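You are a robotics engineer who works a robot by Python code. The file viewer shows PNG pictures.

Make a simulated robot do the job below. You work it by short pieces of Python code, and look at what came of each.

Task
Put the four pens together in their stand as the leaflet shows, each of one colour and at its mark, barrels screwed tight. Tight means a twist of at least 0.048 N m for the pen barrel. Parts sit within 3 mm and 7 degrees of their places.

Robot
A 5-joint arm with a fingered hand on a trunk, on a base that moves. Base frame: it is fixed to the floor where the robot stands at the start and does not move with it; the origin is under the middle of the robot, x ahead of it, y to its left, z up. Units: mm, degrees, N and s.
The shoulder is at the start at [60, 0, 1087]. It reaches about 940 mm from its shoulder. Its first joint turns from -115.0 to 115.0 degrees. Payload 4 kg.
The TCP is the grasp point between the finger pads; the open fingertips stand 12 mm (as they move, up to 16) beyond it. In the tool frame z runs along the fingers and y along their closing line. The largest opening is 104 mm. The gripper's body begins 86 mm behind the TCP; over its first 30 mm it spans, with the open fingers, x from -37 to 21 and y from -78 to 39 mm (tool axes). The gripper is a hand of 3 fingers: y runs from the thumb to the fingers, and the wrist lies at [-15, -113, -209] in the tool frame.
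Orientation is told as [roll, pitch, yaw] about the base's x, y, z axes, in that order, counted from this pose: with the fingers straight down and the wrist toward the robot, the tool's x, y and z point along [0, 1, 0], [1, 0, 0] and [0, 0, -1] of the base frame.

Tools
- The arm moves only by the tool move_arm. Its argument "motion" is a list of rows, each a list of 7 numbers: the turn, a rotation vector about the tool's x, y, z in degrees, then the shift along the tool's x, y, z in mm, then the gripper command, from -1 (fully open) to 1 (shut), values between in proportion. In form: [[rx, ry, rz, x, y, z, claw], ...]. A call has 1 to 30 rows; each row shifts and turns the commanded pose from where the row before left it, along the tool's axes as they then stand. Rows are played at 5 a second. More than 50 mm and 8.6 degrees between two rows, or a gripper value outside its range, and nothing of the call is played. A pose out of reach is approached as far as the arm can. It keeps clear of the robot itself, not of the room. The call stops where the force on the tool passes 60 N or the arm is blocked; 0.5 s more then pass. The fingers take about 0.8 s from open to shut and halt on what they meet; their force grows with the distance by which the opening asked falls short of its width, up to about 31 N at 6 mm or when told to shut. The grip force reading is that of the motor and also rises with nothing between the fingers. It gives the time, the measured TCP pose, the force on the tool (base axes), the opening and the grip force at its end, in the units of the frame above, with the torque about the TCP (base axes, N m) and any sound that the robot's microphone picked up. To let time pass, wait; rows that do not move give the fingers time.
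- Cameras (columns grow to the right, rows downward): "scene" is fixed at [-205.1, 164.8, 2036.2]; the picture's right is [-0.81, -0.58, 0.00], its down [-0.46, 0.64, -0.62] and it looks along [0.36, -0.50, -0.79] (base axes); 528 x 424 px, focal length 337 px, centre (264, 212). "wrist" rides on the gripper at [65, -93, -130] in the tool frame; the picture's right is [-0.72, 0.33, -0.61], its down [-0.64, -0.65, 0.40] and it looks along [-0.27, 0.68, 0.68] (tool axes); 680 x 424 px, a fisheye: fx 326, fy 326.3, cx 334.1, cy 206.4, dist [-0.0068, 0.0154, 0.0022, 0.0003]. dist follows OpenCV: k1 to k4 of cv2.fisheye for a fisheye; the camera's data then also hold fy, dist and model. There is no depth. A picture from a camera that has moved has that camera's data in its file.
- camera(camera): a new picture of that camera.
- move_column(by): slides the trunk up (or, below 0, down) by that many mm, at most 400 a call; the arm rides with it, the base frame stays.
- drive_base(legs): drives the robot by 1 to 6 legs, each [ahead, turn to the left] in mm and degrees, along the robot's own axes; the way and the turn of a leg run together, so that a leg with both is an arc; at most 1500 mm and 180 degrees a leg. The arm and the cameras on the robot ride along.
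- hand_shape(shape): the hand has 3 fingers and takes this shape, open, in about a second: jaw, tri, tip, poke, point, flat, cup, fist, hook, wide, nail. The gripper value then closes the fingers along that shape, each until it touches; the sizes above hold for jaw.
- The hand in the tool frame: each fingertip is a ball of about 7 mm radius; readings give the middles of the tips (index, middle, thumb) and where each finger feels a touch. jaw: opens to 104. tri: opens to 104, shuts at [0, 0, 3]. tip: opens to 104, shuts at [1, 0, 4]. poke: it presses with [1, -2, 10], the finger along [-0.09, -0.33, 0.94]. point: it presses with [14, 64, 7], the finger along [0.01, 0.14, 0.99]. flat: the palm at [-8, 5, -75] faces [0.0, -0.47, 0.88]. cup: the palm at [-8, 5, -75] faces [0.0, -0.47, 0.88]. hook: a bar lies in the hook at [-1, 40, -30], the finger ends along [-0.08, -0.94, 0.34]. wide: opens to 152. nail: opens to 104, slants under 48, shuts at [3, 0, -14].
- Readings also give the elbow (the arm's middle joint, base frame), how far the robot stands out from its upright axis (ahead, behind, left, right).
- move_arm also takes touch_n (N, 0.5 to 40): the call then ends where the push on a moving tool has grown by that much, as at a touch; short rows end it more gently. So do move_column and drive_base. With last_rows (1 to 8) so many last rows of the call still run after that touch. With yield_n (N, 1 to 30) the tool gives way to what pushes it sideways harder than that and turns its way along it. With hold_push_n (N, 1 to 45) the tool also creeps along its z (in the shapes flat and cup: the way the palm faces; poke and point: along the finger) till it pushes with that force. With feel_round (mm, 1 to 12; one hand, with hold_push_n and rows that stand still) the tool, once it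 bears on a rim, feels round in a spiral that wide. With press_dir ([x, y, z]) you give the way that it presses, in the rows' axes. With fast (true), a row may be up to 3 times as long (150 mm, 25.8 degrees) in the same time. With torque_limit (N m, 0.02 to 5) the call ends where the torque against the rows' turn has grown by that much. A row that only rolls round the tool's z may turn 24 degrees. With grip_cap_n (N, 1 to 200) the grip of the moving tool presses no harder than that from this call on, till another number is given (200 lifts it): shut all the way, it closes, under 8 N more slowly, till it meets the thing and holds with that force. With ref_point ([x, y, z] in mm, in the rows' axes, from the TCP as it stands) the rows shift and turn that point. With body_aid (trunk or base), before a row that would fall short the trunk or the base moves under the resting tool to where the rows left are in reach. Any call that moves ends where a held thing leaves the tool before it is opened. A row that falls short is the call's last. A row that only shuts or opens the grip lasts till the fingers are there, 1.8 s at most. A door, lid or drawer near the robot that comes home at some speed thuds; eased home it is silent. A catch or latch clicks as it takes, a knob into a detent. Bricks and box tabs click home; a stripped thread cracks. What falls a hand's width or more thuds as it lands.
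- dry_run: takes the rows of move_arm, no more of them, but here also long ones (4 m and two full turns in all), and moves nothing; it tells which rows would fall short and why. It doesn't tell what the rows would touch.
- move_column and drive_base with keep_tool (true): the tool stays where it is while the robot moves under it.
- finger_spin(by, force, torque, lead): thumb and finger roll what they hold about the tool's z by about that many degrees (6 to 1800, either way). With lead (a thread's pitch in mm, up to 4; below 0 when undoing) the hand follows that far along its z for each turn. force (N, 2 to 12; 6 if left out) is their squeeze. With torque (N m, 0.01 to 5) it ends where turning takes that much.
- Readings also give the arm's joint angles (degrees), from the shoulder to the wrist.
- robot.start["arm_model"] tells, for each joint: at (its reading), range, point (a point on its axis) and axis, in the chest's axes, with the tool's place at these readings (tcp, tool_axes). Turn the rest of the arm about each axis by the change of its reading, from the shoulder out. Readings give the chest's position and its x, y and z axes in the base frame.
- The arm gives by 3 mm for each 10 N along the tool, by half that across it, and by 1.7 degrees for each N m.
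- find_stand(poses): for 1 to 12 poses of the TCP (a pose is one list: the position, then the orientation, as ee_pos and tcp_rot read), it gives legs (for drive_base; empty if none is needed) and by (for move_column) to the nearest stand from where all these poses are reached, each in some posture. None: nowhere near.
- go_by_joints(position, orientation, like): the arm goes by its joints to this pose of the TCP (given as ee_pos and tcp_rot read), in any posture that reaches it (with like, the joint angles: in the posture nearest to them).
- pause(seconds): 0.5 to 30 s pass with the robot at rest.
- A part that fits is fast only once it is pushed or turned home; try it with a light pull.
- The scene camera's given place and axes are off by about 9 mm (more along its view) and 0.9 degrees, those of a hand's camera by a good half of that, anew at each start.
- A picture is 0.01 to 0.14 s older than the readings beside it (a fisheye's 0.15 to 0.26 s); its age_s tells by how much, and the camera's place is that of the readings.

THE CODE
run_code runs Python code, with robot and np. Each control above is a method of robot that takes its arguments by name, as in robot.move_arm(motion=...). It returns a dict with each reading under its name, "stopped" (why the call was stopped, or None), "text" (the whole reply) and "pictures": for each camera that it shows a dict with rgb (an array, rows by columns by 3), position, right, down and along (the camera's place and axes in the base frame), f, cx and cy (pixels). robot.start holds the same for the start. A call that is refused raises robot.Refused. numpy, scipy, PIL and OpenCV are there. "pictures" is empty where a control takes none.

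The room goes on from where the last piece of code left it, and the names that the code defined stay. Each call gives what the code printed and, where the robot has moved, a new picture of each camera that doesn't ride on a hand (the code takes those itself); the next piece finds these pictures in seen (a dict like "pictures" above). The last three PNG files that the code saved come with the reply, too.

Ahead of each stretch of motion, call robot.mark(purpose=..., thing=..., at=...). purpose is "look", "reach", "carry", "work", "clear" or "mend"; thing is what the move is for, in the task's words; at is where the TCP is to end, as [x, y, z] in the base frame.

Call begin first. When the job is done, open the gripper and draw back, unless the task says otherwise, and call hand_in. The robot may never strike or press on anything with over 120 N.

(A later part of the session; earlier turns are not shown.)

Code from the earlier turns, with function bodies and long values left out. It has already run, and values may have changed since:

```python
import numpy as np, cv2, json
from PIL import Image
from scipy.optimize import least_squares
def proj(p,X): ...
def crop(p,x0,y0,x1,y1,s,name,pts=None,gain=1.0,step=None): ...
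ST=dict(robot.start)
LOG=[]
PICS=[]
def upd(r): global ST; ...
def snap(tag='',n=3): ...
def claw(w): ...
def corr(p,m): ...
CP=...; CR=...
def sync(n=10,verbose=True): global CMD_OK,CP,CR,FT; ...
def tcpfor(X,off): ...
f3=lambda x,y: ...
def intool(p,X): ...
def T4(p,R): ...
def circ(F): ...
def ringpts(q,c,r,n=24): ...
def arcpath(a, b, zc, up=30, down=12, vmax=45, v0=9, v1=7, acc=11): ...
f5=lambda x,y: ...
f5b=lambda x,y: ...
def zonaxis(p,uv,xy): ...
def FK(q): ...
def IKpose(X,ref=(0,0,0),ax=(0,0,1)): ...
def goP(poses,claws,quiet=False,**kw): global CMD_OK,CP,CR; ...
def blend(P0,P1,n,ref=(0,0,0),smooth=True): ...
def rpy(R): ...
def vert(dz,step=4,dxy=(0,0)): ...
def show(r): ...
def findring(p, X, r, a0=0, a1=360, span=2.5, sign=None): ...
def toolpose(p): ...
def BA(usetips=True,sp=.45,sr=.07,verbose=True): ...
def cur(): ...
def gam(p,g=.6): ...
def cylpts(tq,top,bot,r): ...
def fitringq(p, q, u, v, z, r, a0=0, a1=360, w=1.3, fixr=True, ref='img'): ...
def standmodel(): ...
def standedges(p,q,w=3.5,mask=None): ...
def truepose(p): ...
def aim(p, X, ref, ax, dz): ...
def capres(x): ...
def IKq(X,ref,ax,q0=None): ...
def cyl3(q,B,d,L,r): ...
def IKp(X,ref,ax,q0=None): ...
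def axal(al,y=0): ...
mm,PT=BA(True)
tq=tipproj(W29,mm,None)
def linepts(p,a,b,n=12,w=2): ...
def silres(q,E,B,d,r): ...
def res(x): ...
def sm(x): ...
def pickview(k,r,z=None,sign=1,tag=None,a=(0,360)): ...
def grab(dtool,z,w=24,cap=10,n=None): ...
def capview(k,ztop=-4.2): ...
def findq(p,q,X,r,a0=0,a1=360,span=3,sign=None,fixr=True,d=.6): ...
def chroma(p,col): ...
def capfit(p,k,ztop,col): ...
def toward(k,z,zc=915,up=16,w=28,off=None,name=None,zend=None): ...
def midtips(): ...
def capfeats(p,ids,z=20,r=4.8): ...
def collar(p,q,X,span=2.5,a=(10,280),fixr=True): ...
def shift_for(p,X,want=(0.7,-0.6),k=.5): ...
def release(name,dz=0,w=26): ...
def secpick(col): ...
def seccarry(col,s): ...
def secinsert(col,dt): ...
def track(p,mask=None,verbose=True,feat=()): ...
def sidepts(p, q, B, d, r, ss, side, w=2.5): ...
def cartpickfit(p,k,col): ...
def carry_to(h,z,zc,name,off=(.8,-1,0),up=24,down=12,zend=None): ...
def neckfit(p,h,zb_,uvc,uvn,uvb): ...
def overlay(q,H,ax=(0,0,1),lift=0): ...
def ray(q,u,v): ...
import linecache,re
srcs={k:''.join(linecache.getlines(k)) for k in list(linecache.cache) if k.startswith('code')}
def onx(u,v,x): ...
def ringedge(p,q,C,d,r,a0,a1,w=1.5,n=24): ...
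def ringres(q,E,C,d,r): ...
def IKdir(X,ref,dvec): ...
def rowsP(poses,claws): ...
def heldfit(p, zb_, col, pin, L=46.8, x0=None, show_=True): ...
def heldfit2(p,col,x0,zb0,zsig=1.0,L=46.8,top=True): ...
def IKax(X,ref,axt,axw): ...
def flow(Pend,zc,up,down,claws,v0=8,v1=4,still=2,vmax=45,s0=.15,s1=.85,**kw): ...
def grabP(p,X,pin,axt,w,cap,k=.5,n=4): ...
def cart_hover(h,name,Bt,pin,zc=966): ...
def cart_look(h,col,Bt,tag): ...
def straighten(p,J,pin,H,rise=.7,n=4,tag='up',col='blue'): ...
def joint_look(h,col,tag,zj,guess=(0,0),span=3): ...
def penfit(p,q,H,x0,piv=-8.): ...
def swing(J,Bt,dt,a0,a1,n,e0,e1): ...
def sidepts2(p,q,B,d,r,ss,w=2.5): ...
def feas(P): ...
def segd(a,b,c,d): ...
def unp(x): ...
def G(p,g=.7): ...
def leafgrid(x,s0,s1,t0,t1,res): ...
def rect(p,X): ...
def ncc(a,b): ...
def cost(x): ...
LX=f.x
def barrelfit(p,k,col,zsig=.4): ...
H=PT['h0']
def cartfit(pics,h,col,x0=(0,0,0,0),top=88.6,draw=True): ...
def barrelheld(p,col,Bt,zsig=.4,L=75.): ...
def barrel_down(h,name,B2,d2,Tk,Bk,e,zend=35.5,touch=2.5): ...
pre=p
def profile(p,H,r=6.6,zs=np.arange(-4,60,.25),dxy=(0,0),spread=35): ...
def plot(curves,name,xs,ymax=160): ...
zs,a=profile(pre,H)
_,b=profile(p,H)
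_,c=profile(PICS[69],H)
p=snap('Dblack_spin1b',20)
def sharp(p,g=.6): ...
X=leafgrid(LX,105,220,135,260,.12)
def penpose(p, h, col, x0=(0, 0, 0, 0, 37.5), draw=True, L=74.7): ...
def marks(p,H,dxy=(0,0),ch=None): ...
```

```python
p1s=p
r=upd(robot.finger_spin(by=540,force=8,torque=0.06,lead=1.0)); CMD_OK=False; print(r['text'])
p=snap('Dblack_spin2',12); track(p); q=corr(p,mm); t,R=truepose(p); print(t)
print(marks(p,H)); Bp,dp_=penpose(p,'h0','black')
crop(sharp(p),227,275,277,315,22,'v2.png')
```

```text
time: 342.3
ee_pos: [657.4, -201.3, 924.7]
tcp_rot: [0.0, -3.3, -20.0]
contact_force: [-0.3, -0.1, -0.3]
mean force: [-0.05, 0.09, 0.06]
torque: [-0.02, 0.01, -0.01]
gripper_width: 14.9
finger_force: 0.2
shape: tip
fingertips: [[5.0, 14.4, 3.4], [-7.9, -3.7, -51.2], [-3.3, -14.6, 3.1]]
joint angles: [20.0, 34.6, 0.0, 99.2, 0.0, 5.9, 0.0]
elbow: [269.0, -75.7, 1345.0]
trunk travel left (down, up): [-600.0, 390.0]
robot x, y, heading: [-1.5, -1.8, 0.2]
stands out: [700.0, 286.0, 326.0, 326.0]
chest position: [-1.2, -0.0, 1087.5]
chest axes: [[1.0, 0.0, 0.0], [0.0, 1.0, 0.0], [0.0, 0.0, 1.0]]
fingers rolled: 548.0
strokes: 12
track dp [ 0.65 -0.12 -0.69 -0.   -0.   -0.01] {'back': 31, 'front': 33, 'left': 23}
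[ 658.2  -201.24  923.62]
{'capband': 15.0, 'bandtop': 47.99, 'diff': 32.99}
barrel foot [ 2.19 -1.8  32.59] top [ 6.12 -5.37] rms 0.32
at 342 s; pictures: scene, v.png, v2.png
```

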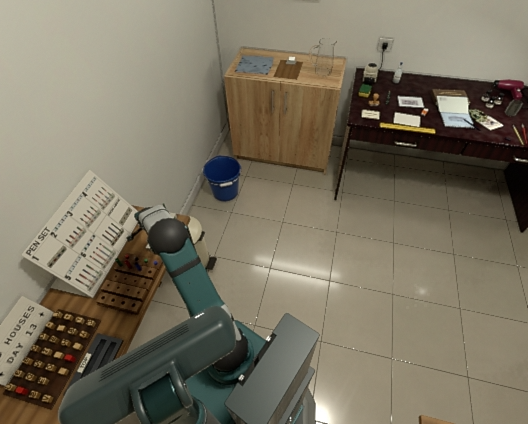

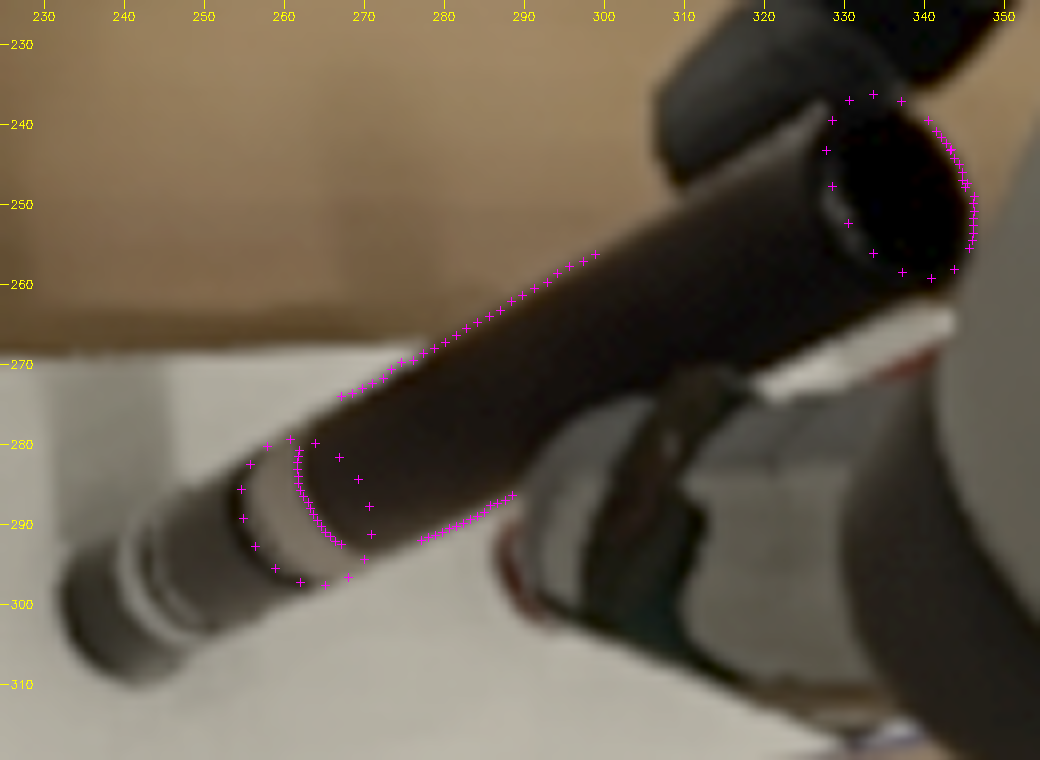

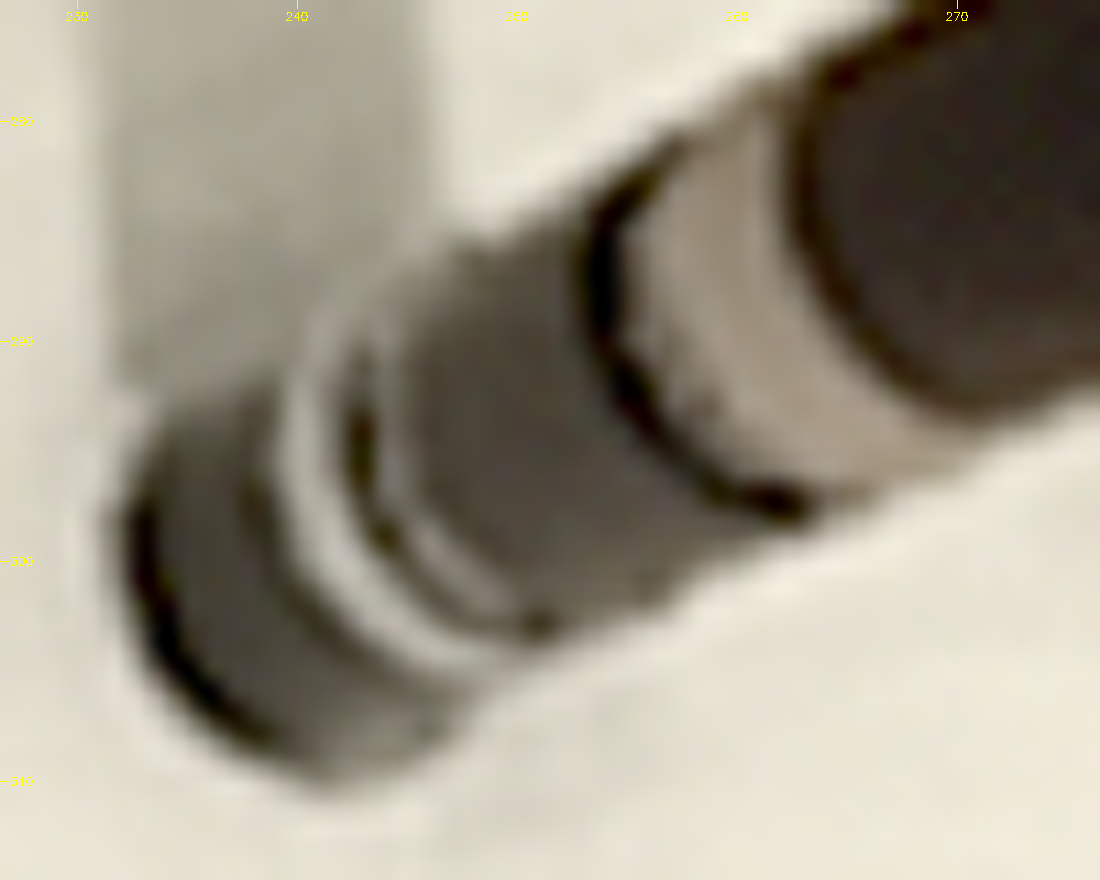

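```python
for L in LOG[:75]:
    f=L.get('contact_force'); tx=L['text']
    hd=[l for l in tx.split('\n') if l.startswith(('heard','stopped','mean force'))]
    print(L['time'],L['ee_pos'],f,'w',L['gripper_width'],'ff',L['finger_force'],[h[:45] for h in hd])
for k,v in srcs.items():
    if 'hold_push_n' in v and 'def ' not in v: print(k, [l for l in v.split('\n') if 'hold_push_n' in l or 'touch_n' in l])
for k,v in srcs.items():
    m=[l.strip()[:150] for l in v.split('\n') if re.search(r'touch_n=\d\d',l)]
    if m: print(k,m)
```

```text
2.3 [600.9, -119.1, 1045.5] [0.4, -0.6, 0.2] w 41.9 ff 0.1 []
4.6 [596.2, 68.5, 917.0] [0.2, -1.0, 0.2] w 34.5 ff 0.0 []
5.8 [599.8, 68.4, 860.2] [-0.3, 0.5, 0.2] w 29.2 ff 0.1 []
8.4 [598.6, 68.8, 838.5] [0.7, 0.9, 0.4] w 6.6 ff 12.6 []
11.7 [660.5, -197.9, 885.7] [-0.6, -1.4, -0.6] w 6.2 ff 14.8 []
13.2 [656.7, -195.7, 863.7] [0.8, -0.3, 0.5] w 4.9 ff 10.2 []
15.4 [657.4, -195.0, 841.7] [1.3, 1.5, 0.3] w 4.5 ff 14.5 ['stopped in row 7: the force on the tool chang']
17.5 [658.1, -194.8, 839.0] [2.9, 1.9, 7.4] w 6.1 ff 14.6 ['mean force: [-0.77, 1.0, 10.69]']
19.3 [657.5, -196.6, 846.9] [2.2, 0.3, -1.7] w 1.9 ff 15.6 []
21.9 [656.0, -196.6, 889.9] [-0.9, 0.6, -0.1] w 30.7 ff 0.1 []
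22.8 [657.2, -195.5, 889.6] [-1.6, -0.3, 0.0] w 96.0 ff 0.0 []
25.5 [516.8, 34.2, 859.7] [-0.6, -0.2, -0.1] w 31.7 ff 0.1 []
26.0 [516.8, 34.4, 859.6] [0.1, 0.2, 0.1] w 31.8 ff 0.1 ['mean force: [-0.03, -0.21, -0.22]']
28.5 [517.0, 34.1, 842.2] [0.8, 0.0, 0.0] w 8.9 ff 15.0 []
32.0 [673.1, -245.9, 880.1] [0.0, -0.3, 0.3] w 9.0 ff 15.0 ['mean force: [0.23, -0.12, -0.5]']
33.1 [673.7, -247.8, 869.4] [-0.5, -0.1, -0.1] w 9.0 ff 15.2 ['mean force: [-0.16, 0.0, -0.44]']
35.7 [675.1, -248.6, 841.4] [-0.5, -0.9, 1.5] w 8.1 ff 14.9 ['stopped in row 9: the force on the tool chang']
37.0 [672.9, -248.2, 845.4] [0.7, -1.0, -0.4] w 9.5 ff 15.1 []
38.6 [674.8, -247.8, 840.3] [-1.3, -1.2, 13.0] w 9.4 ff 14.8 []
40.1 [674.1, -248.2, 846.3] [0.3, -1.6, -1.5] w 8.0 ff 15.0 ['mean force: [0.27, -1.07, -0.19]']
41.4 [673.3, -247.6, 868.6] [0.4, -0.1, -0.6] w 8.0 ff 22.4 ['mean force: [-0.26, -0.51, 0.22]']
44.5 [672.2, -249.1, 839.8] [0.5, 1.4, 5.6] w 8.6 ff 22.2 ['stopped in row 11: the force on the tool chan']
46.2 [674.6, -248.2, 841.4] [-0.6, -0.3, 0.7] w 9.6 ff 8.9 ['mean force: [-0.01, 0.46, 0.37]']
48.3 [675.6, -248.9, 840.5] [1.7, -1.1, 6.1] w 17.8 ff 0.0 ['mean force: [2.26, -1.27, 3.86]']
50.2 [673.0, -251.5, 846.0] [-0.7, 0.2, 0.0] w 17.7 ff 0.0 ['mean force: [-0.14, 0.07, 0.24]']
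52.0 [662.7, -262.0, 843.5] [0.7, 0.3, -0.1] w 25.3 ff 0.1 ['mean force: [-0.13, -0.08, -0.06]']
54.3 [662.0, -262.9, 842.2] [-0.1, -0.2, 0.7] w 8.7 ff 8.7 ['mean force: [-0.26, 0.0, 0.78]']
58.2 [674.9, -243.5, 877.4] [-0.4, 0.4, -0.4] w 8.0 ff 9.2 ['mean force: [0.26, 0.29, 0.18]']
60.5 [674.6, -240.9, 861.9] [-0.6, -0.6, -0.2] w 7.9 ff 8.6 ['mean force: [-0.18, 0.19, -0.16]']
62.0 [675.5, -241.8, 852.5] [0.8, 0.2, 0.4] w 7.9 ff 9.0 ['stopped in row 5: the force on the tool chang']
63.2 [674.3, -242.1, 850.2] [-0.5, 0.0, 0.6] w 7.9 ff 9.2 ['mean force: [-0.38, 0.21, 0.18]']
64.3 [674.3, -239.2, 847.1] [-1.6, 5.0, 0.4] w 6.1 ff 5.3 ['stopped in row 3: the force on the tool chang']
67.2 [672.6, -237.7, 847.9] [-0.6, -0.8, 0.0] w 23.5 ff 0.1 ['mean force: [0.03, 0.5, -0.03]']
72.8 [640.0, 82.2, 864.3] [-0.2, -0.5, -0.9] w 27.4 ff 0.0 ['mean force: [0.21, 0.73, -0.15]']
75.5 [639.0, 80.3, 843.3] [0.9, 0.6, -0.6] w 8.8 ff 10.1 ['mean force: [0.49, -0.13, 0.17]']
79.7 [693.3, -293.7, 872.7] [0.5, -0.7, -0.3] w 8.8 ff 9.9 ['mean force: [0.34, -0.06, -0.11]']
82.6 [696.2, -295.1, 844.0] [-0.2, -1.0, 1.8] w 9.3 ff 10.1 ['stopped in row 10: the force on the tool chan']
84.0 [695.2, -296.5, 840.2] [-1.9, -0.6, 9.0] w 10.3 ff 15.0 []
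85.7 [694.9, -295.5, 847.1] [0.2, -0.2, -0.3] w 10.2 ff 15.1 ['mean force: [0.16, -0.05, -0.08]']
87.7 [694.9, -296.8, 842.6] [0.0, 0.0, -0.3] w 26.9 ff 0.1 ['mean force: [-0.01, 0.06, -0.01]']
91.4 [559.8, 51.6, 861.3] [-0.3, -1.0, 0.3] w 28.5 ff 0.1 ['mean force: [-0.32, -0.17, -0.02]']
93.9 [557.7, 49.8, 842.1] [0.3, -0.4, 0.3] w 8.1 ff 9.9 ['mean force: [0.37, -0.17, 0.03]']
98.2 [712.5, -340.4, 870.9] [-1.0, -0.5, -0.4] w 8.3 ff 9.8 ['mean force: [-0.08, -0.25, -0.2]']
100.0 [712.2, -341.1, 864.0] [0.2, 0.5, 3.4] w 9.4 ff 9.8 ['stopped in row 6: the force on the tool chang']
102.2 [713.3, -341.1, 842.4] [0.3, 1.0, 3.1] w 9.3 ff 9.5 []
103.1 [712.2, -341.2, 842.0] [-0.4, -0.4, -0.2] w 22.9 ff 0.0 []
106.8 [575.4, 5.8, 871.5] [-0.2, -0.2, 0.4] w 27.9 ff 0.1 ['mean force: [0.46, -0.04, 0.01]']
108.8 [576.9, 7.7, 849.8] [0.8, 0.2, 3.7] w 3.5 ff 6.4 ['mean force: [0.61, 0.1, 1.78]']
110.1 [575.6, 8.0, 851.4] [-0.5, -1.1, -0.2] w 6.5 ff 10.9 ['mean force: [0.3, -0.54, -0.46]']
113.4 [657.7, -200.4, 900.7] [0.4, 0.3, -0.6] w 6.9 ff 10.7 ['mean force: [0.0, -0.07, 0.11]']
116.3 [658.8, -202.2, 859.7] [-0.4, 0.6, 1.5] w 7.5 ff 11.1 ['heard: snap', 'stopped in row 11: the force on the tool chan']
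117.2 [657.5, -200.8, 862.5] [0.1, 0.1, -0.3] w 7.6 ff 11.0 ['mean force: [-0.27, -0.28, -0.06]']
118.1 [658.6, -201.0, 865.5] [-0.1, -0.9, 0.6] w 7.6 ff 10.8 ['mean force: [0.25, -0.03, 0.13]']
119.9 [657.2, -201.4, 859.8] [0.8, -0.6, -0.5] w 27.1 ff 0.2 ['mean force: [0.13, 0.05, 0.19]']
123.0 [656.2, 37.5, 873.2] [-0.9, -0.2, 0.9] w 27.6 ff 0.0 ['mean force: [-0.32, -0.11, -0.39]']
125.4 [655.3, 37.8, 852.5] [-0.4, 0.6, 0.3] w 10.6 ff 11.0 ['mean force: [0.1, 0.05, 0.34]']
128.9 [676.3, -247.5, 897.5] [-0.1, 0.4, 0.5] w 10.6 ff 11.2 ['mean force: [-0.65, 0.18, 0.0]']
131.6 [676.1, -247.6, 862.0] [-0.1, -0.9, 2.9] w 11.3 ff 10.6 ['heard: snap', 'stopped in row 10: the force on the tool chan']
133.3 [676.2, -246.0, 861.1] [-0.2, -0.4, 0.1] w 28.1 ff 0.2 ['mean force: [-0.21, -0.2, 0.22]']
136.6 [535.1, -8.4, 871.4] [0.3, -0.3, -0.6] w 29.4 ff 0.0 ['mean force: [-0.14, 0.6, 0.13]']
139.0 [535.1, -8.5, 850.6] [-0.6, 0.5, -0.7] w 7.0 ff 10.6 ['mean force: [-0.04, -0.05, 0.28]']
143.0 [693.6, -294.6, 899.2] [0.0, 0.5, -0.2] w 6.5 ff 11.2 ['mean force: [-0.06, -0.34, -0.16]']
145.7 [693.7, -294.9, 862.0] [0.3, 0.4, 2.0] w 7.0 ff 11.2 ['heard: snap', 'stopped in row 11: the force on the tool chan']
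147.4 [692.6, -294.3, 862.7] [-0.2, 0.3, -0.6] w 25.7 ff 0.0 ['mean force: [0.16, -0.07, -0.32]']
150.9 [613.6, 21.6, 871.7] [-0.9, -0.1, -0.4] w 27.3 ff 0.2 ['mean force: [0.14, -0.24, 0.12]']
153.3 [615.1, 22.0, 851.0] [-0.7, 0.4, -0.2] w 8.2 ff 10.8 ['mean force: [0.23, 0.04, 0.19]']
157.2 [710.4, -338.3, 899.2] [1.2, 0.0, -0.8] w 7.8 ff 10.8 ['mean force: [-0.27, 0.16, -0.2]']
160.0 [711.8, -339.4, 862.0] [0.5, -0.6, 3.4] w 7.9 ff 11.3 ['heard: snap', 'stopped in row 11: the force on the tool chan']
161.6 [710.5, -339.0, 861.0] [-0.2, 0.4, 0.1] w 25.4 ff 0.0 ['mean force: [-0.19, 0.28, 0.08]']
165.1 [672.4, -5.6, 864.2] [0.1, -0.2, -0.1] w 20.8 ff 0.2 ['mean force: [-0.08, 0.44, 0.15]']
167.5 [673.3, -7.2, 841.3] [0.3, 0.3, 0.1] w 5.6 ff 9.4 ['mean force: [0.2, 0.21, 0.32]']
170.5 [659.0, -200.6, 920.4] [-0.4, -0.2, -0.6] w 5.0 ff 9.2 ['mean force: [0.21, -0.27, 0.01]']
172.6 [657.7, -201.8, 911.6] [0.6, 0.0, 1.6] w 5.7 ff 9.2 ['stopped in row 8: the force on the tool chang']
174.2 [658.7, -201.8, 905.4] [0.1, -0.2, 5.6] w 5.1 ff 13.4 ['heard: snap']
175.8 [657.1, -200.5, 906.5] [0.5, 0.1, -0.5] w 22.8 ff 0.1 ['mean force: [-0.2, -0.02, -0.01]']
code63 ['r=goP([(CP,CR)]*4,1,hold_push_n=3,press_dir=dn); show(r)']
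code30 ['r=goP(vert(14,2),1,touch_n=13); show(r)']
code44 ['r=goP(vert(-12,2),1,touch_n=16); show(r)']
code47 ['r=goP(ps,1,touch_n=24); show(r)']
code72 ['r=goP(vert(-9,1.5,(-.2,-.5)),1,touch_n=12,grip_cap_n=15); show(r)']
at 342 s; pictures: none, as the robot has not moved
```

```python
s0=robot.start['pictures']; print(s0.keys())
sc=s0['scene']; c=proj(sc,(PT['h1']+PT['h2'])/2).astype(int); print(c)
crop(gam(sc,.8),c[0]-35,c[1]-30,c[0]+35,c[1]+30,14,'v.png',pts=np.array([proj(sc,PT[h]) for h in ('h0','h3')]))
px=PICS[0]; Image.fromarray(G(px,.8)).resize((1360,848),Image.BICUBIC).save('v2.png')
sn=robot.camera(camera='scene')['pictures']['scene']; crop(gam(sn,.8),c[0]-35,c[1]-30,c[0]+35,c[1]+30,14,'v3.png')
```

```text
dict_keys(['scene', 'wrist'])
[157 226]
at 342 s; pictures: v.png, v2.png, v3.png
```

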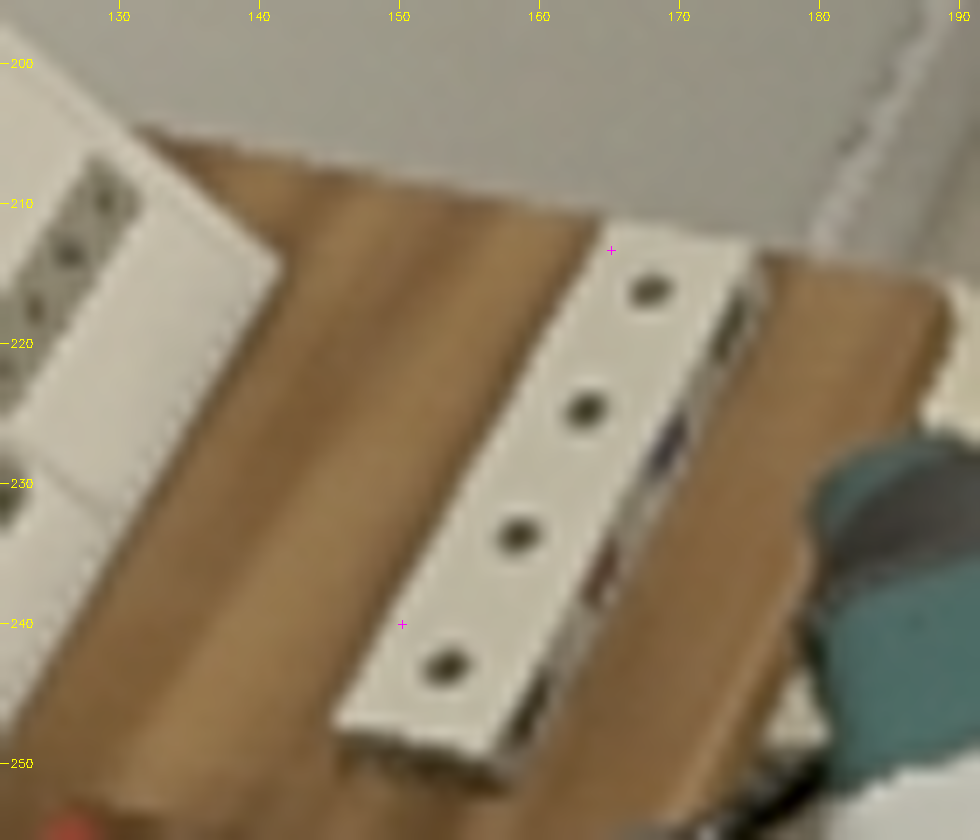

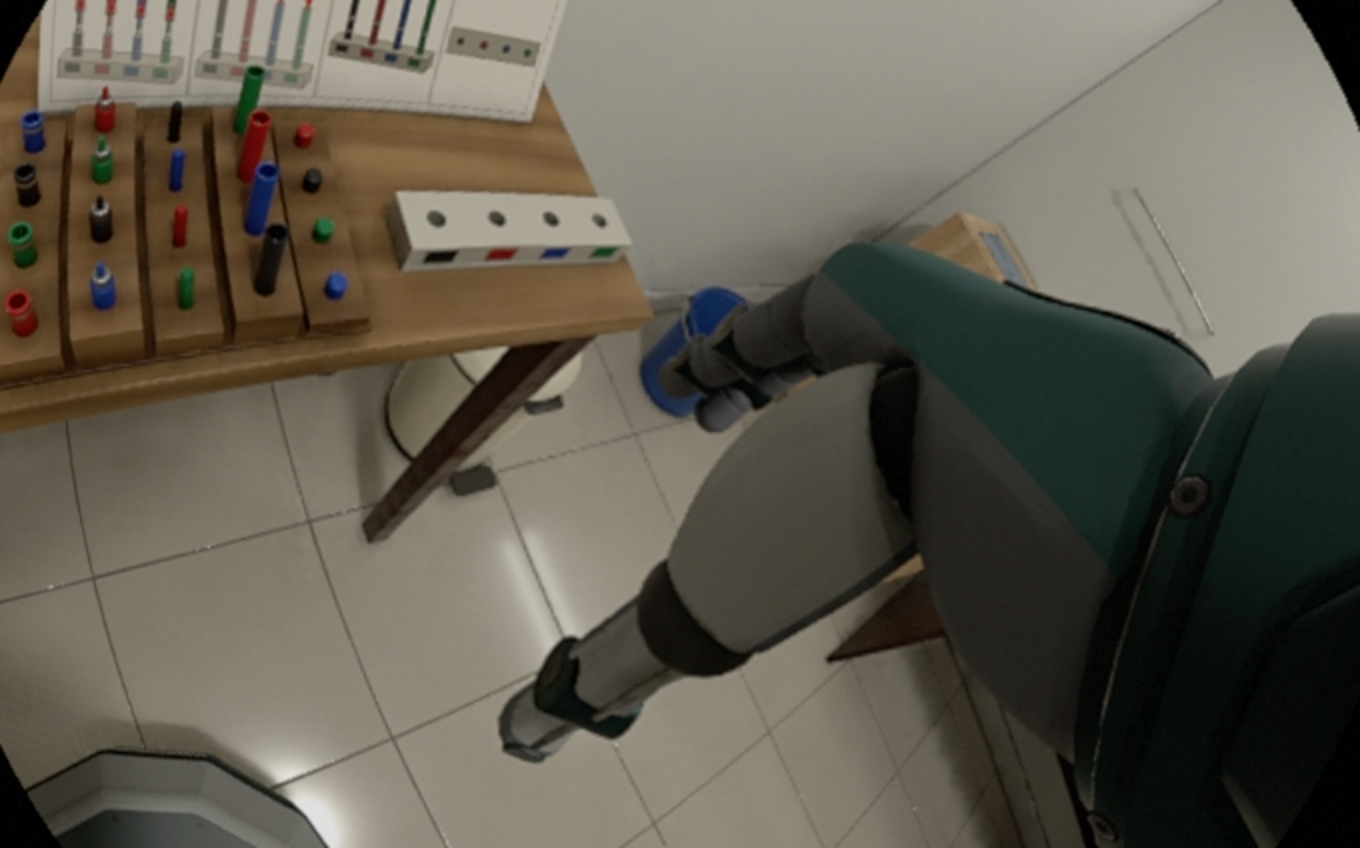

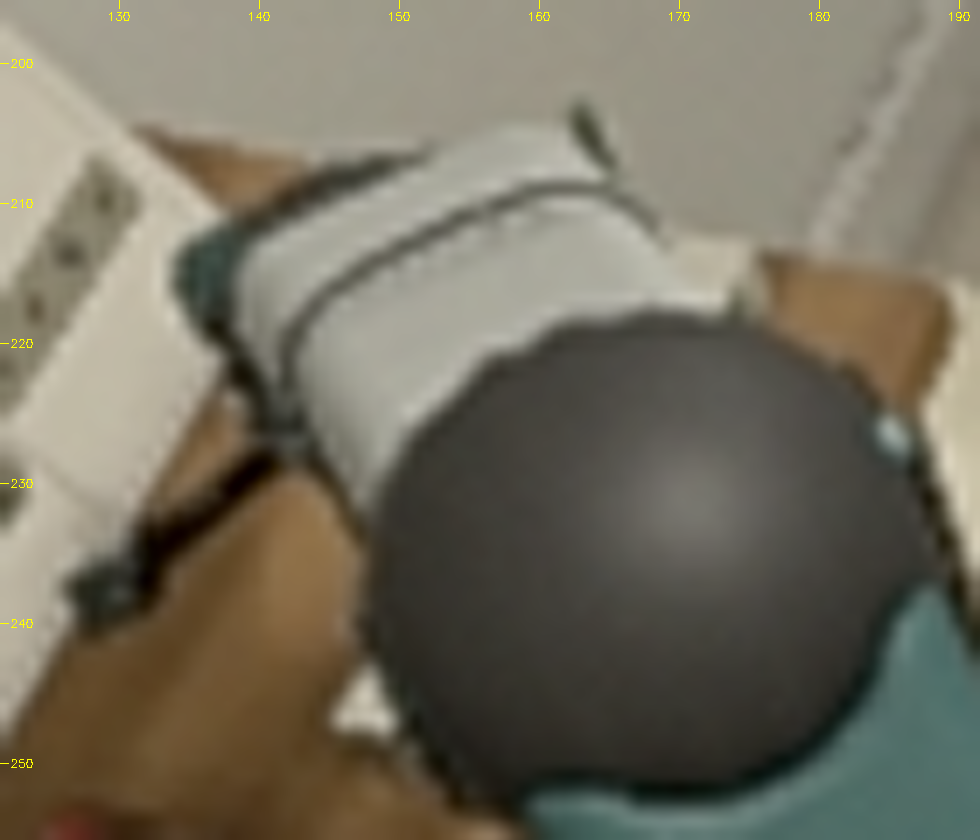

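```python
sync(); print(ST['fingertips'])
robot.mark(purpose='work',thing='black barrel',at=[float(CP[0]),float(CP[1]),float(CP[2]+4)])
r=goP([(CP,CR)],1,grip_cap_n=10); show(r)
ps=vert(5,1.7); r=goP(ps+[ps[-1]]*2,1); show(r)
p=snap('Dblack_pull',10); track(p); q=corr(p,mm); t,R=truepose(p); print(t)
zs,a=profile(p,H); zs,b=profile(pre,H); plot([(b.mean(1),(0,0,255)),(a.mean(1),(255,0,0))],'v2.png',zs)
crop(gam(p,.6),225,255,305,320,13,'v.png',pts=np.vstack([ringpts(q,H+[0,0,34.8],6.4,12)]))
```

```text
cmd [ 657.93 -201.29  924.87] [ -0.14  -3.31 -19.85] tips [  3.94  14.95   3.99  -7.9   -3.97 -49.92  -3.95 -15.1    2.9 ] rms 0.25
[[5.0, 14.4, 3.4], [-7.9, -3.7, -51.2], [-3.3, -14.6, 3.1]]
t 343.4 pos [657.4, -201.3, 924.6] rot [0.0, -3.3, -20.0] F [0.0, 0.3, 0.2] T [-0.02, -0.04, -0.03] w 7.2 ff 10.7 stop None
    mean force: [-0.16, -0.18, -0.05] | fingertips: [[1.0, 10.8, 3.7], [-8.9, -2.3, -52.2], [0.2, -11.0, 3.0]] | touch: [[-0.2, 6.7, 3.8], -, [0.9, -6.4, 2.8]]
t 344.6 pos [657.2, -200.2, 929.9] rot [0.0, -3.3, -20.1] F [0.1, 0.0, -0.1] T [0.01, -0.01, -0.01] w 6.7 ff 10.2 stop None
    mean force: [0.06, 0.33, -0.67] | fingertips: [[1.0, 10.8, 3.7], [-9.0, -2.1, -59.2], [-0.3, -11.8, 2.5]] | touch: [[0.7, 6.2, 4.3], -, [0.3, -6.5, 3.8]]
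track dp [ 0.23  0.27 -0.69  0.    0.    0.  ] {'back': 31, 'front': 34, 'left': 23}
[ 657.66 -200.52  929.11]
at 345 s; pictures: scene, v2.png, v.png
```

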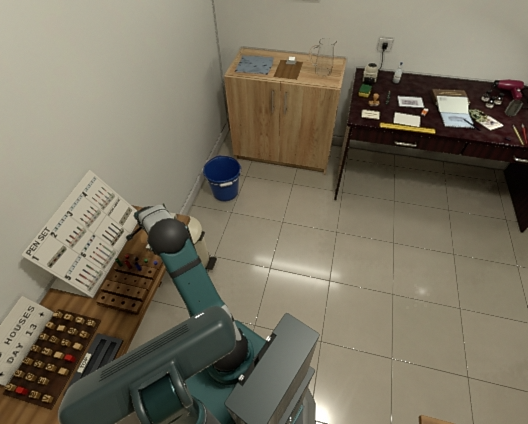

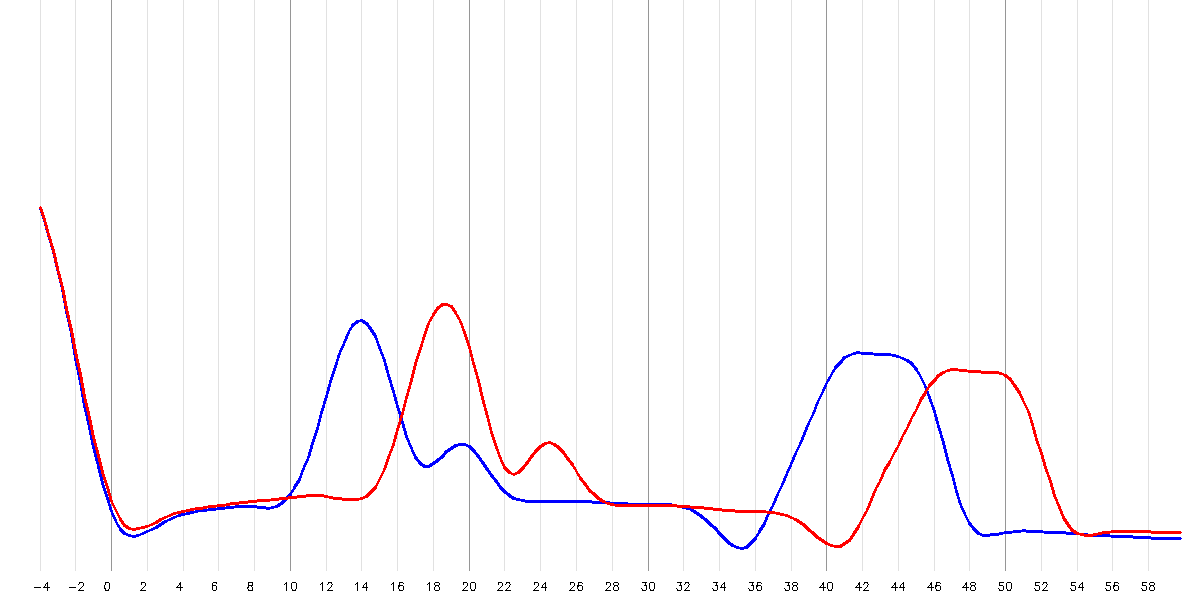

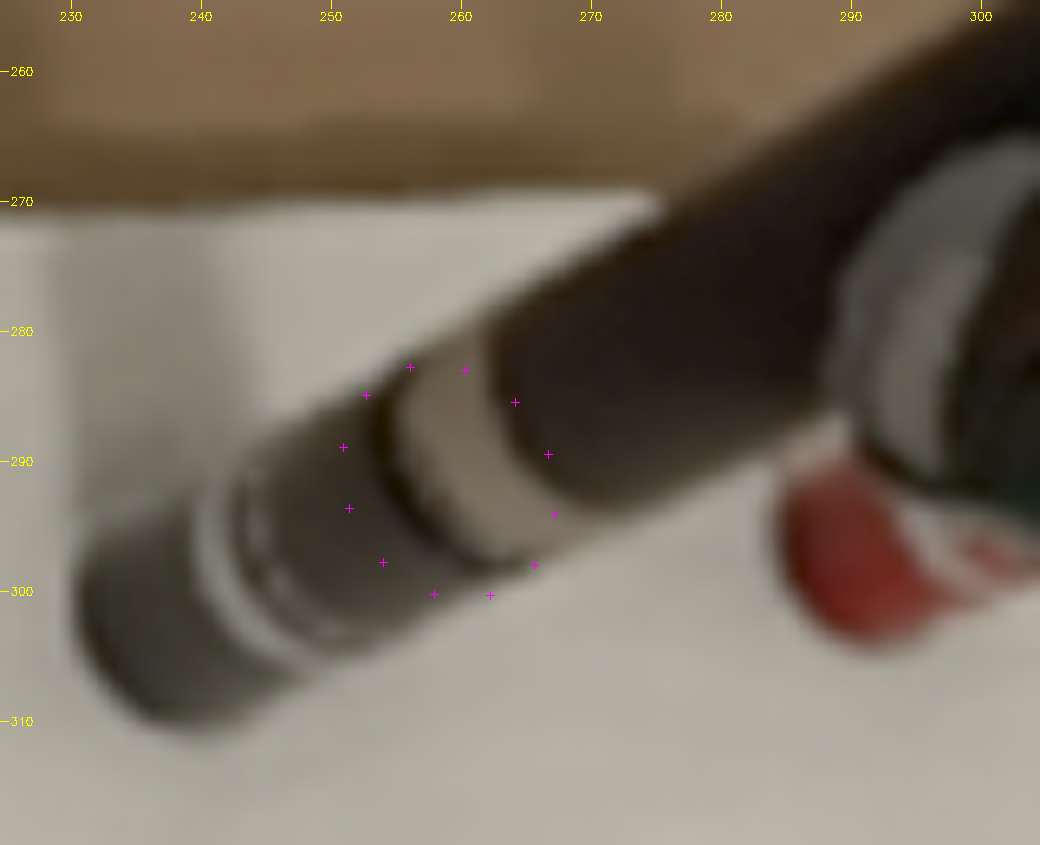

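```python
srcs={k:''.join(linecache.getlines(k)) for k in list(linecache.cache) if k.startswith('code')}
for i in list(range(27,33))+list(range(41,49))+list(range(70,77)):
    v=srcs.get('code%d'%i,'')
    m=[l.strip()[:170] for l in v.split('\n') if re.search(r'goP\(|go\(|vert\(',l) and not l.strip().startswith('def')]
    if m: print(i,*m,sep='\n    ')
```

```text
27
    r=goP(blend((CP,CR),P1,5,ref),1); print(ST['fingertips'],ST.get('touch'))
28
    r=goP(vert(-28,4),1,touch_n=6); print(r['text'])
29
    r=goP([(CP,CR)]*8,1,hold_push_n=12,press_dir=dn); show(r)
30
    r=goP(vert(14,2),1,touch_n=13); show(r)
31
    r=goP(poses,[claw(30)]*len(poses)); show(r)
41
    r=goP(ps+[ps[-1]]*2,1); show(r)
42
    r=goP(ps,1,touch_n=8); show(r)
43
    r=goP(vert(4,1),1,touch_n=4); show(r)
44
    r=goP(vert(-12,2),1,touch_n=16); show(r)
45
    ps=vert(845.0-CP[2],3)
    r=goP(ps+[ps[-1]]*2,1); show(r)
46
    r=goP(ps+[ps[-1]]*2,1,grip_cap_n=22); show(r)
47
    r=goP(ps,1,touch_n=24); show(r)
71
    r=goP([(CP+d-[0,0,z],CR) for z in zs],1,touch_n=4.5); show(r)
72
    r=goP(vert(-9,1.5,(-.2,-.5)),1,touch_n=12,grip_cap_n=15); show(r)
    ps=vert(z0+3.5-CP[2],2.5)
    r=goP(ps+[ps[-1]]*2,1); show(r)
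73
    ps=vert(-4.5,2.3); r=goP(ps+[ps[-1]]*2,[1,1,claw(26),claw(26)]); show(r)
    r=go(pts+[pts[-1]]*2,claw(w)); show(r)
74
    r=go(pts+[pts[-1]]*2,1); show(r)
75
    r=goP([(CP+d-[0,0,z],CR) for z in zs],1,touch_n=4.5); show(r)
at 345 s; pictures: none, as the robot has not moved
```

```python
robot.mark(purpose='mend',thing='black pen',at=[float(CP[0]),float(CP[1]),float(CP[2]+21)])
ps=vert(21,4.2); r=goP(ps+[ps[-1]]*3,1,grip_cap_n=14); show(r)
p=snap('Dblack_clear',10); track(p); q=corr(p,mm); t,R=truepose(p); print(t,CP-t)
crop(gam(p,.6),205,250,305,330,11,'v.png',pts=np.vstack([ringpts(q,H,7.5,16),ringpts(q,H+[0,0,5],7,12),ringpts(q,H+[0,0,26+14.7],7,12)]))
```

```text
t 346.5 pos [657.2, -201.2, 949.2] rot [0.0, -3.3, -20.0] F [0.3, 0.6, 0.1] T [0.0, -0.03, -0.01] w 8.2 ff 13.8 stop None
    mean force: [0.14, -0.36, -0.26] | fingertips: [[2.1, 11.2, 4.3], [-9.0, -2.1, -59.2], [-0.3, -10.8, 3.0]] | touch: [[1.0, 6.8, 3.7], -, [0.9, -5.9, 2.8]]
track dp [ 0.95  0.46 -0.57  0.   -0.01  0.  ] {'back': 29, 'front': 44, 'left': 23}
[ 658.47 -201.31  948.74] [-0.54  0.01  2.13]
at 347 s; pictures: scene, v.png
```

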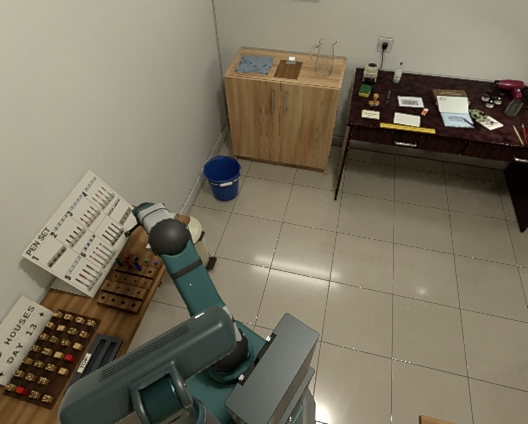

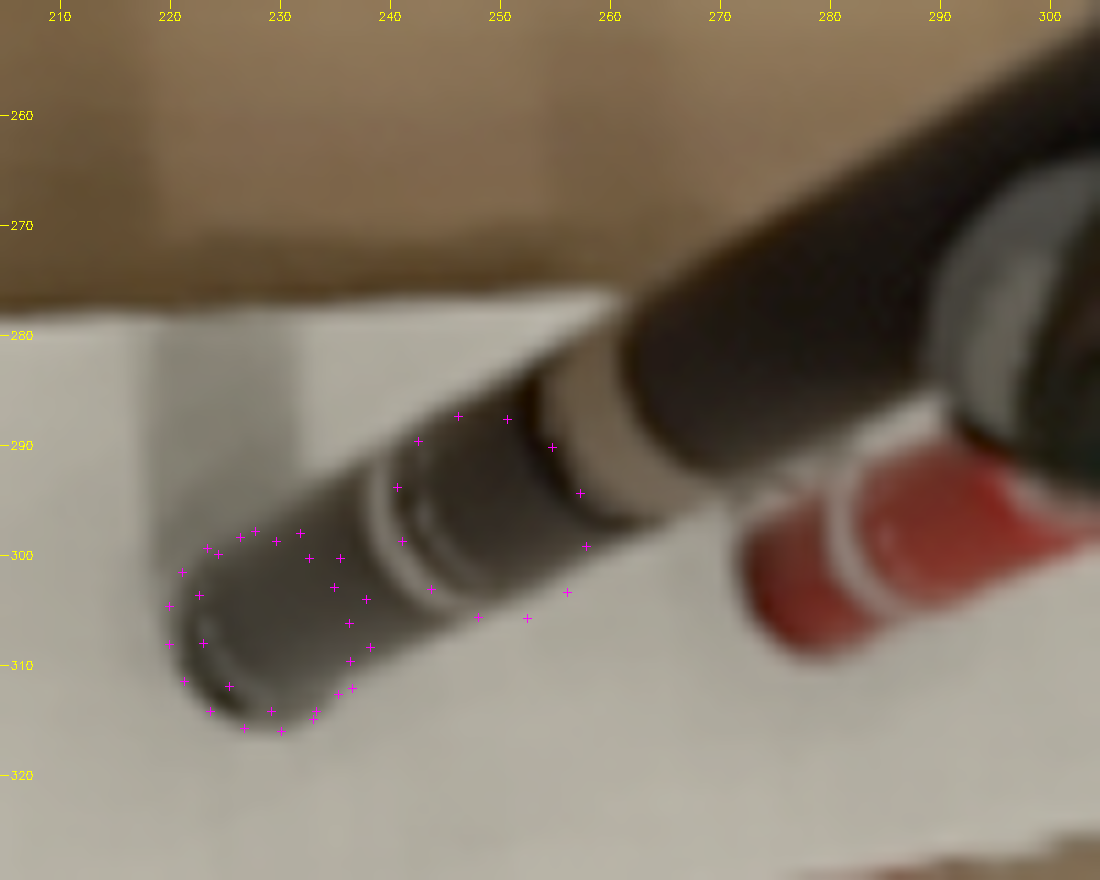

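```python
robot.mark(purpose='work',thing='black pen',at=[float(CP[0]),float(CP[1]),922.0])
ps=vert(-31,2.6,dxy=(-.2,0)); r=goP(ps,1,touch_n=3); show(r)
p=snap('Dblack_rein',10); track(p); q=corr(p,mm); t,R=truepose(p); print(t,marks(p,H))
crop(gam(p,.6),205,250,305,330,11,'v.png',pts=np.vstack([ringpts(q,H,7.5,16),ringpts(q,H+[0,0,14.7],7,12)]))
```

```text
t 349.9 pos [658.5, -202.3, 923.2] rot [0.0, -3.3, -20.0] F [0.5, 0.6, 1.7] T [-0.03, 0.01, 0.0] w 7.6 ff 13.9 stop stopped in row 12: the force on the tool changed by as much as was asked; the commanded pose now lies on the row's line, as far along as the tool got
    fingertips: [[2.1, 11.2, 4.3], [-9.0, -2.1, -59.2], [0.1, -10.8, 2.5]] | touch: [[2.0, 6.7, 4.7], -, [1.9, -5.8, 3.5]] | stopped in row 12: the force on the tool changed by as much as was asked; the commanded pose now lies on the row's line, as far along as the tool got
track dp [ 0.43  0.12 -0.51  0.   -0.   -0.01] {'back': 29, 'front': 34, 'left': 23}
[ 658.82 -201.64  922.66] {'capband': 15.43, 'bandtop': 48.69, 'diff': 33.26}
at 350 s; pictures: scene, v.png
```

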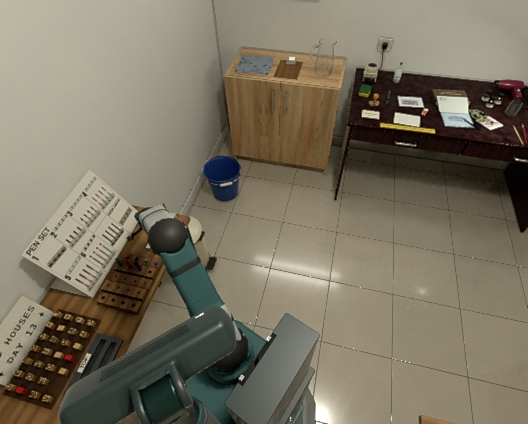

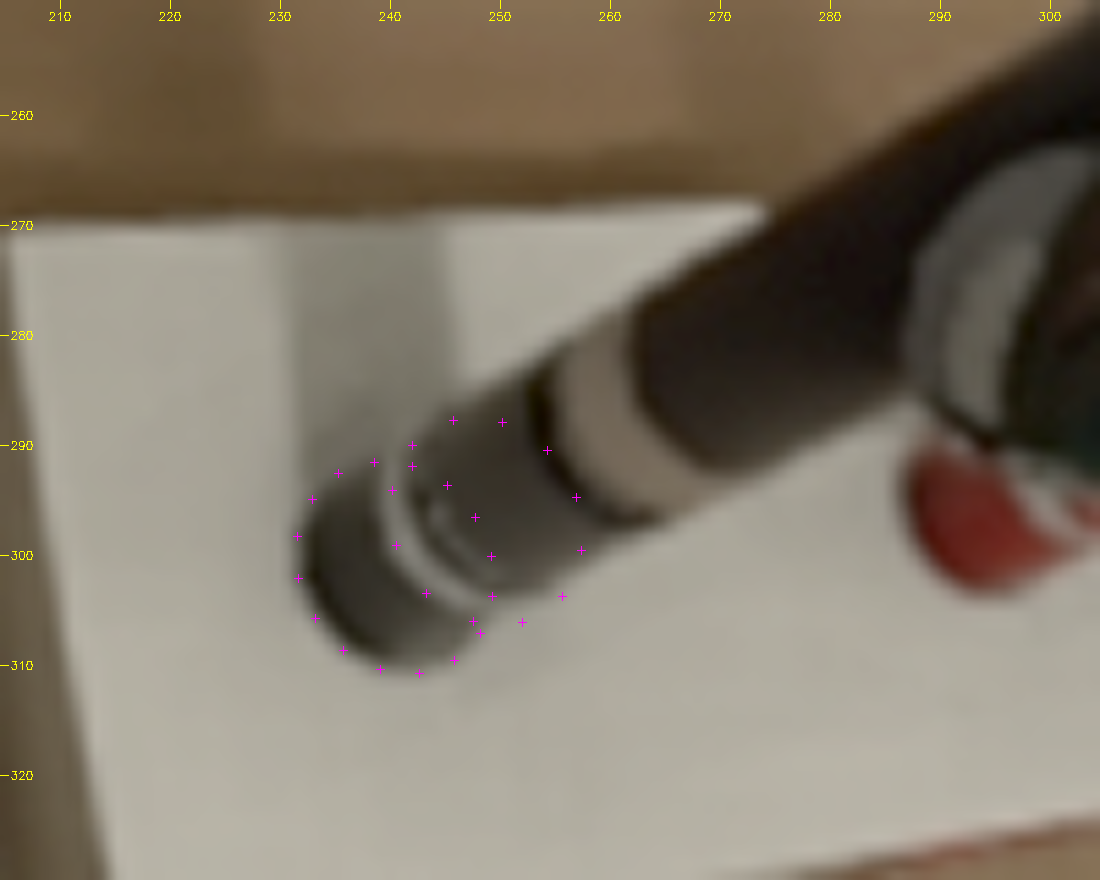

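```python
sync(verbose=False); z0=CP[2]
ps=[(CP+[-1.2,-.15,0],CR),(CP+[-2.3,-.3,-.5],CR)]; ps+=[(ps[-1][0]+[0,0,-1.5*i],CR) for i in range(1,8)]
r=goP(ps+[ps[-1]]*3,1,touch_n=13,grip_cap_n=17); show(r)
p=snap('Dblack_press',10); track(p); q=corr(p,mm); t,R=truepose(p); print(t,marks(p,H))
crop(gam(p,.6),205,230,345,330,8,'v.png',pts=np.vstack([ringpts(q,H,7.5,16),ringpts(q,H+[0,0,14.7],7,12)]))
```

```text
t 352.4 pos [655.6, -202.2, 916.6] rot [-0.2, -3.5, -20.0] F [0.2, -0.8, 6.1] T [0.0, -0.01, 0.02] w 7.1 ff 16.9 stop None
    mean force: [0.18, -0.52, 5.07] | fingertips: [[0.7, 7.0, 3.4], [-9.0, -2.1, -59.2], [-0.7, -6.9, 1.4]] | touch: [[1.1, 7.3, 3.2], -, [-1.2, -5.4, 2.0]]
track dp [ 0.41  0.03 -0.76  0.    0.    0.  ] {'back': 33, 'front': 26, 'left': 23}
[ 655.91 -202.21  915.11] {'capband': 14.43, 'bandtop': 47.18, 'diff': 32.75}
at 352 s; pictures: scene, v.png
```

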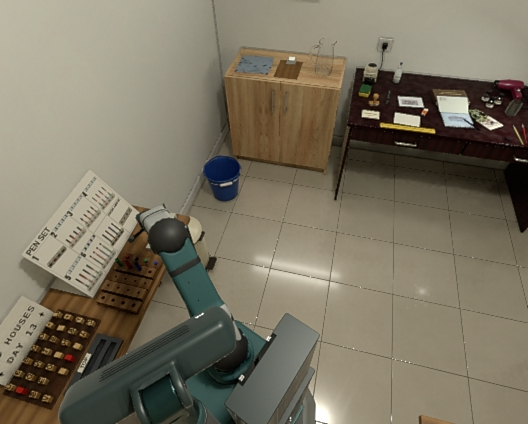

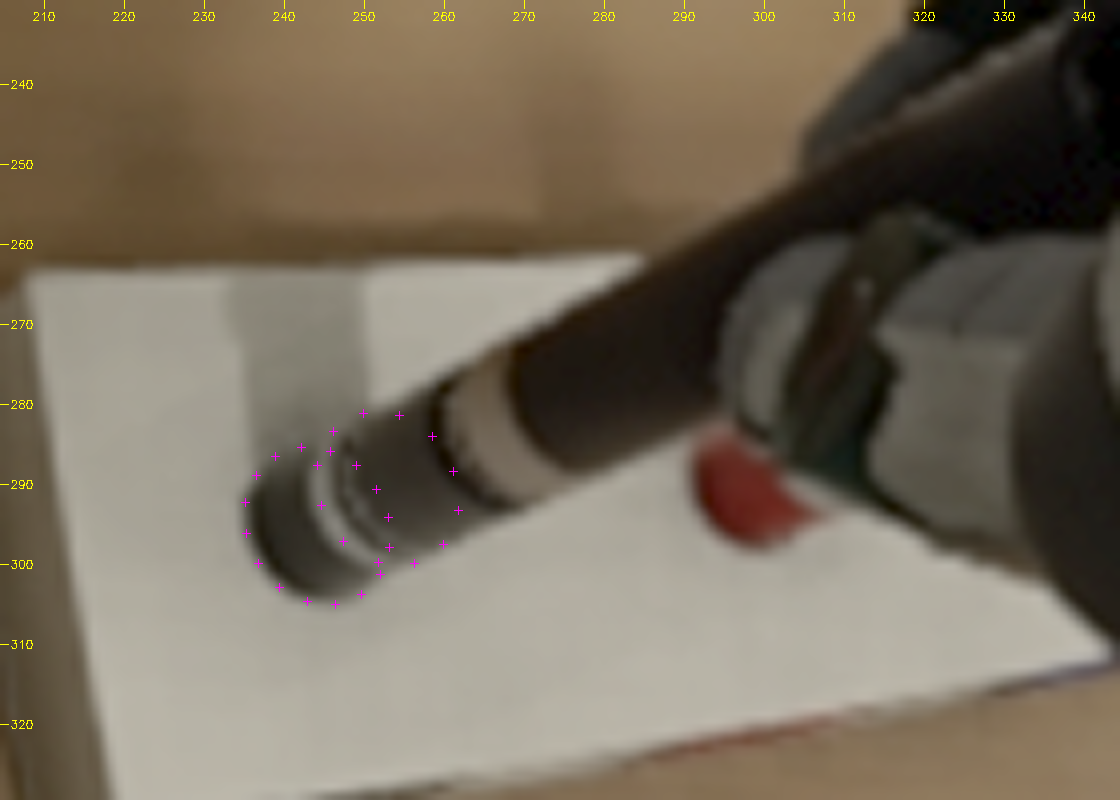

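```python
ps=vert(2.7,1.4); r=goP(ps+[ps[-1]]*2,1,grip_cap_n=9); show(r)
p=snap('Dblack_ease',10); track(p); q=corr(p,mm); t,R=truepose(p); print(t,marks(p,H))
crop(gam(p,.5),225,215,365,315,8,'v.png',pts=np.vstack([ringpts(q,H,7.5,16),proj(tq,ST['fingertips'])]))
```

```text
t 353.5 pos [655.6, -202.8, 915.6] rot [-0.1, -3.4, -20.0] F [0.3, 0.1, 2.4] T [-0.01, 0.02, 0.02] w 7.4 ff 9.1 stop None
    mean force: [-0.08, 0.02, 2.96] | fingertips: [[0.9, 7.8, 3.3], [-9.0, -2.1, -59.2], [-0.5, -8.3, 2.2]] | touch: [[1.3, 6.5, 2.0], -, [-0.4, -5.9, 2.0]]
track dp [ 0.33 -0.25 -0.19 -0.    0.   -0.  ] {'back': 33, 'front': 27, 'left': 23}
[ 655.98 -202.26  915.54] {'capband': 14.2, 'bandtop': 47.12, 'diff': 32.91}
at 354 s; pictures: scene, v.png
```

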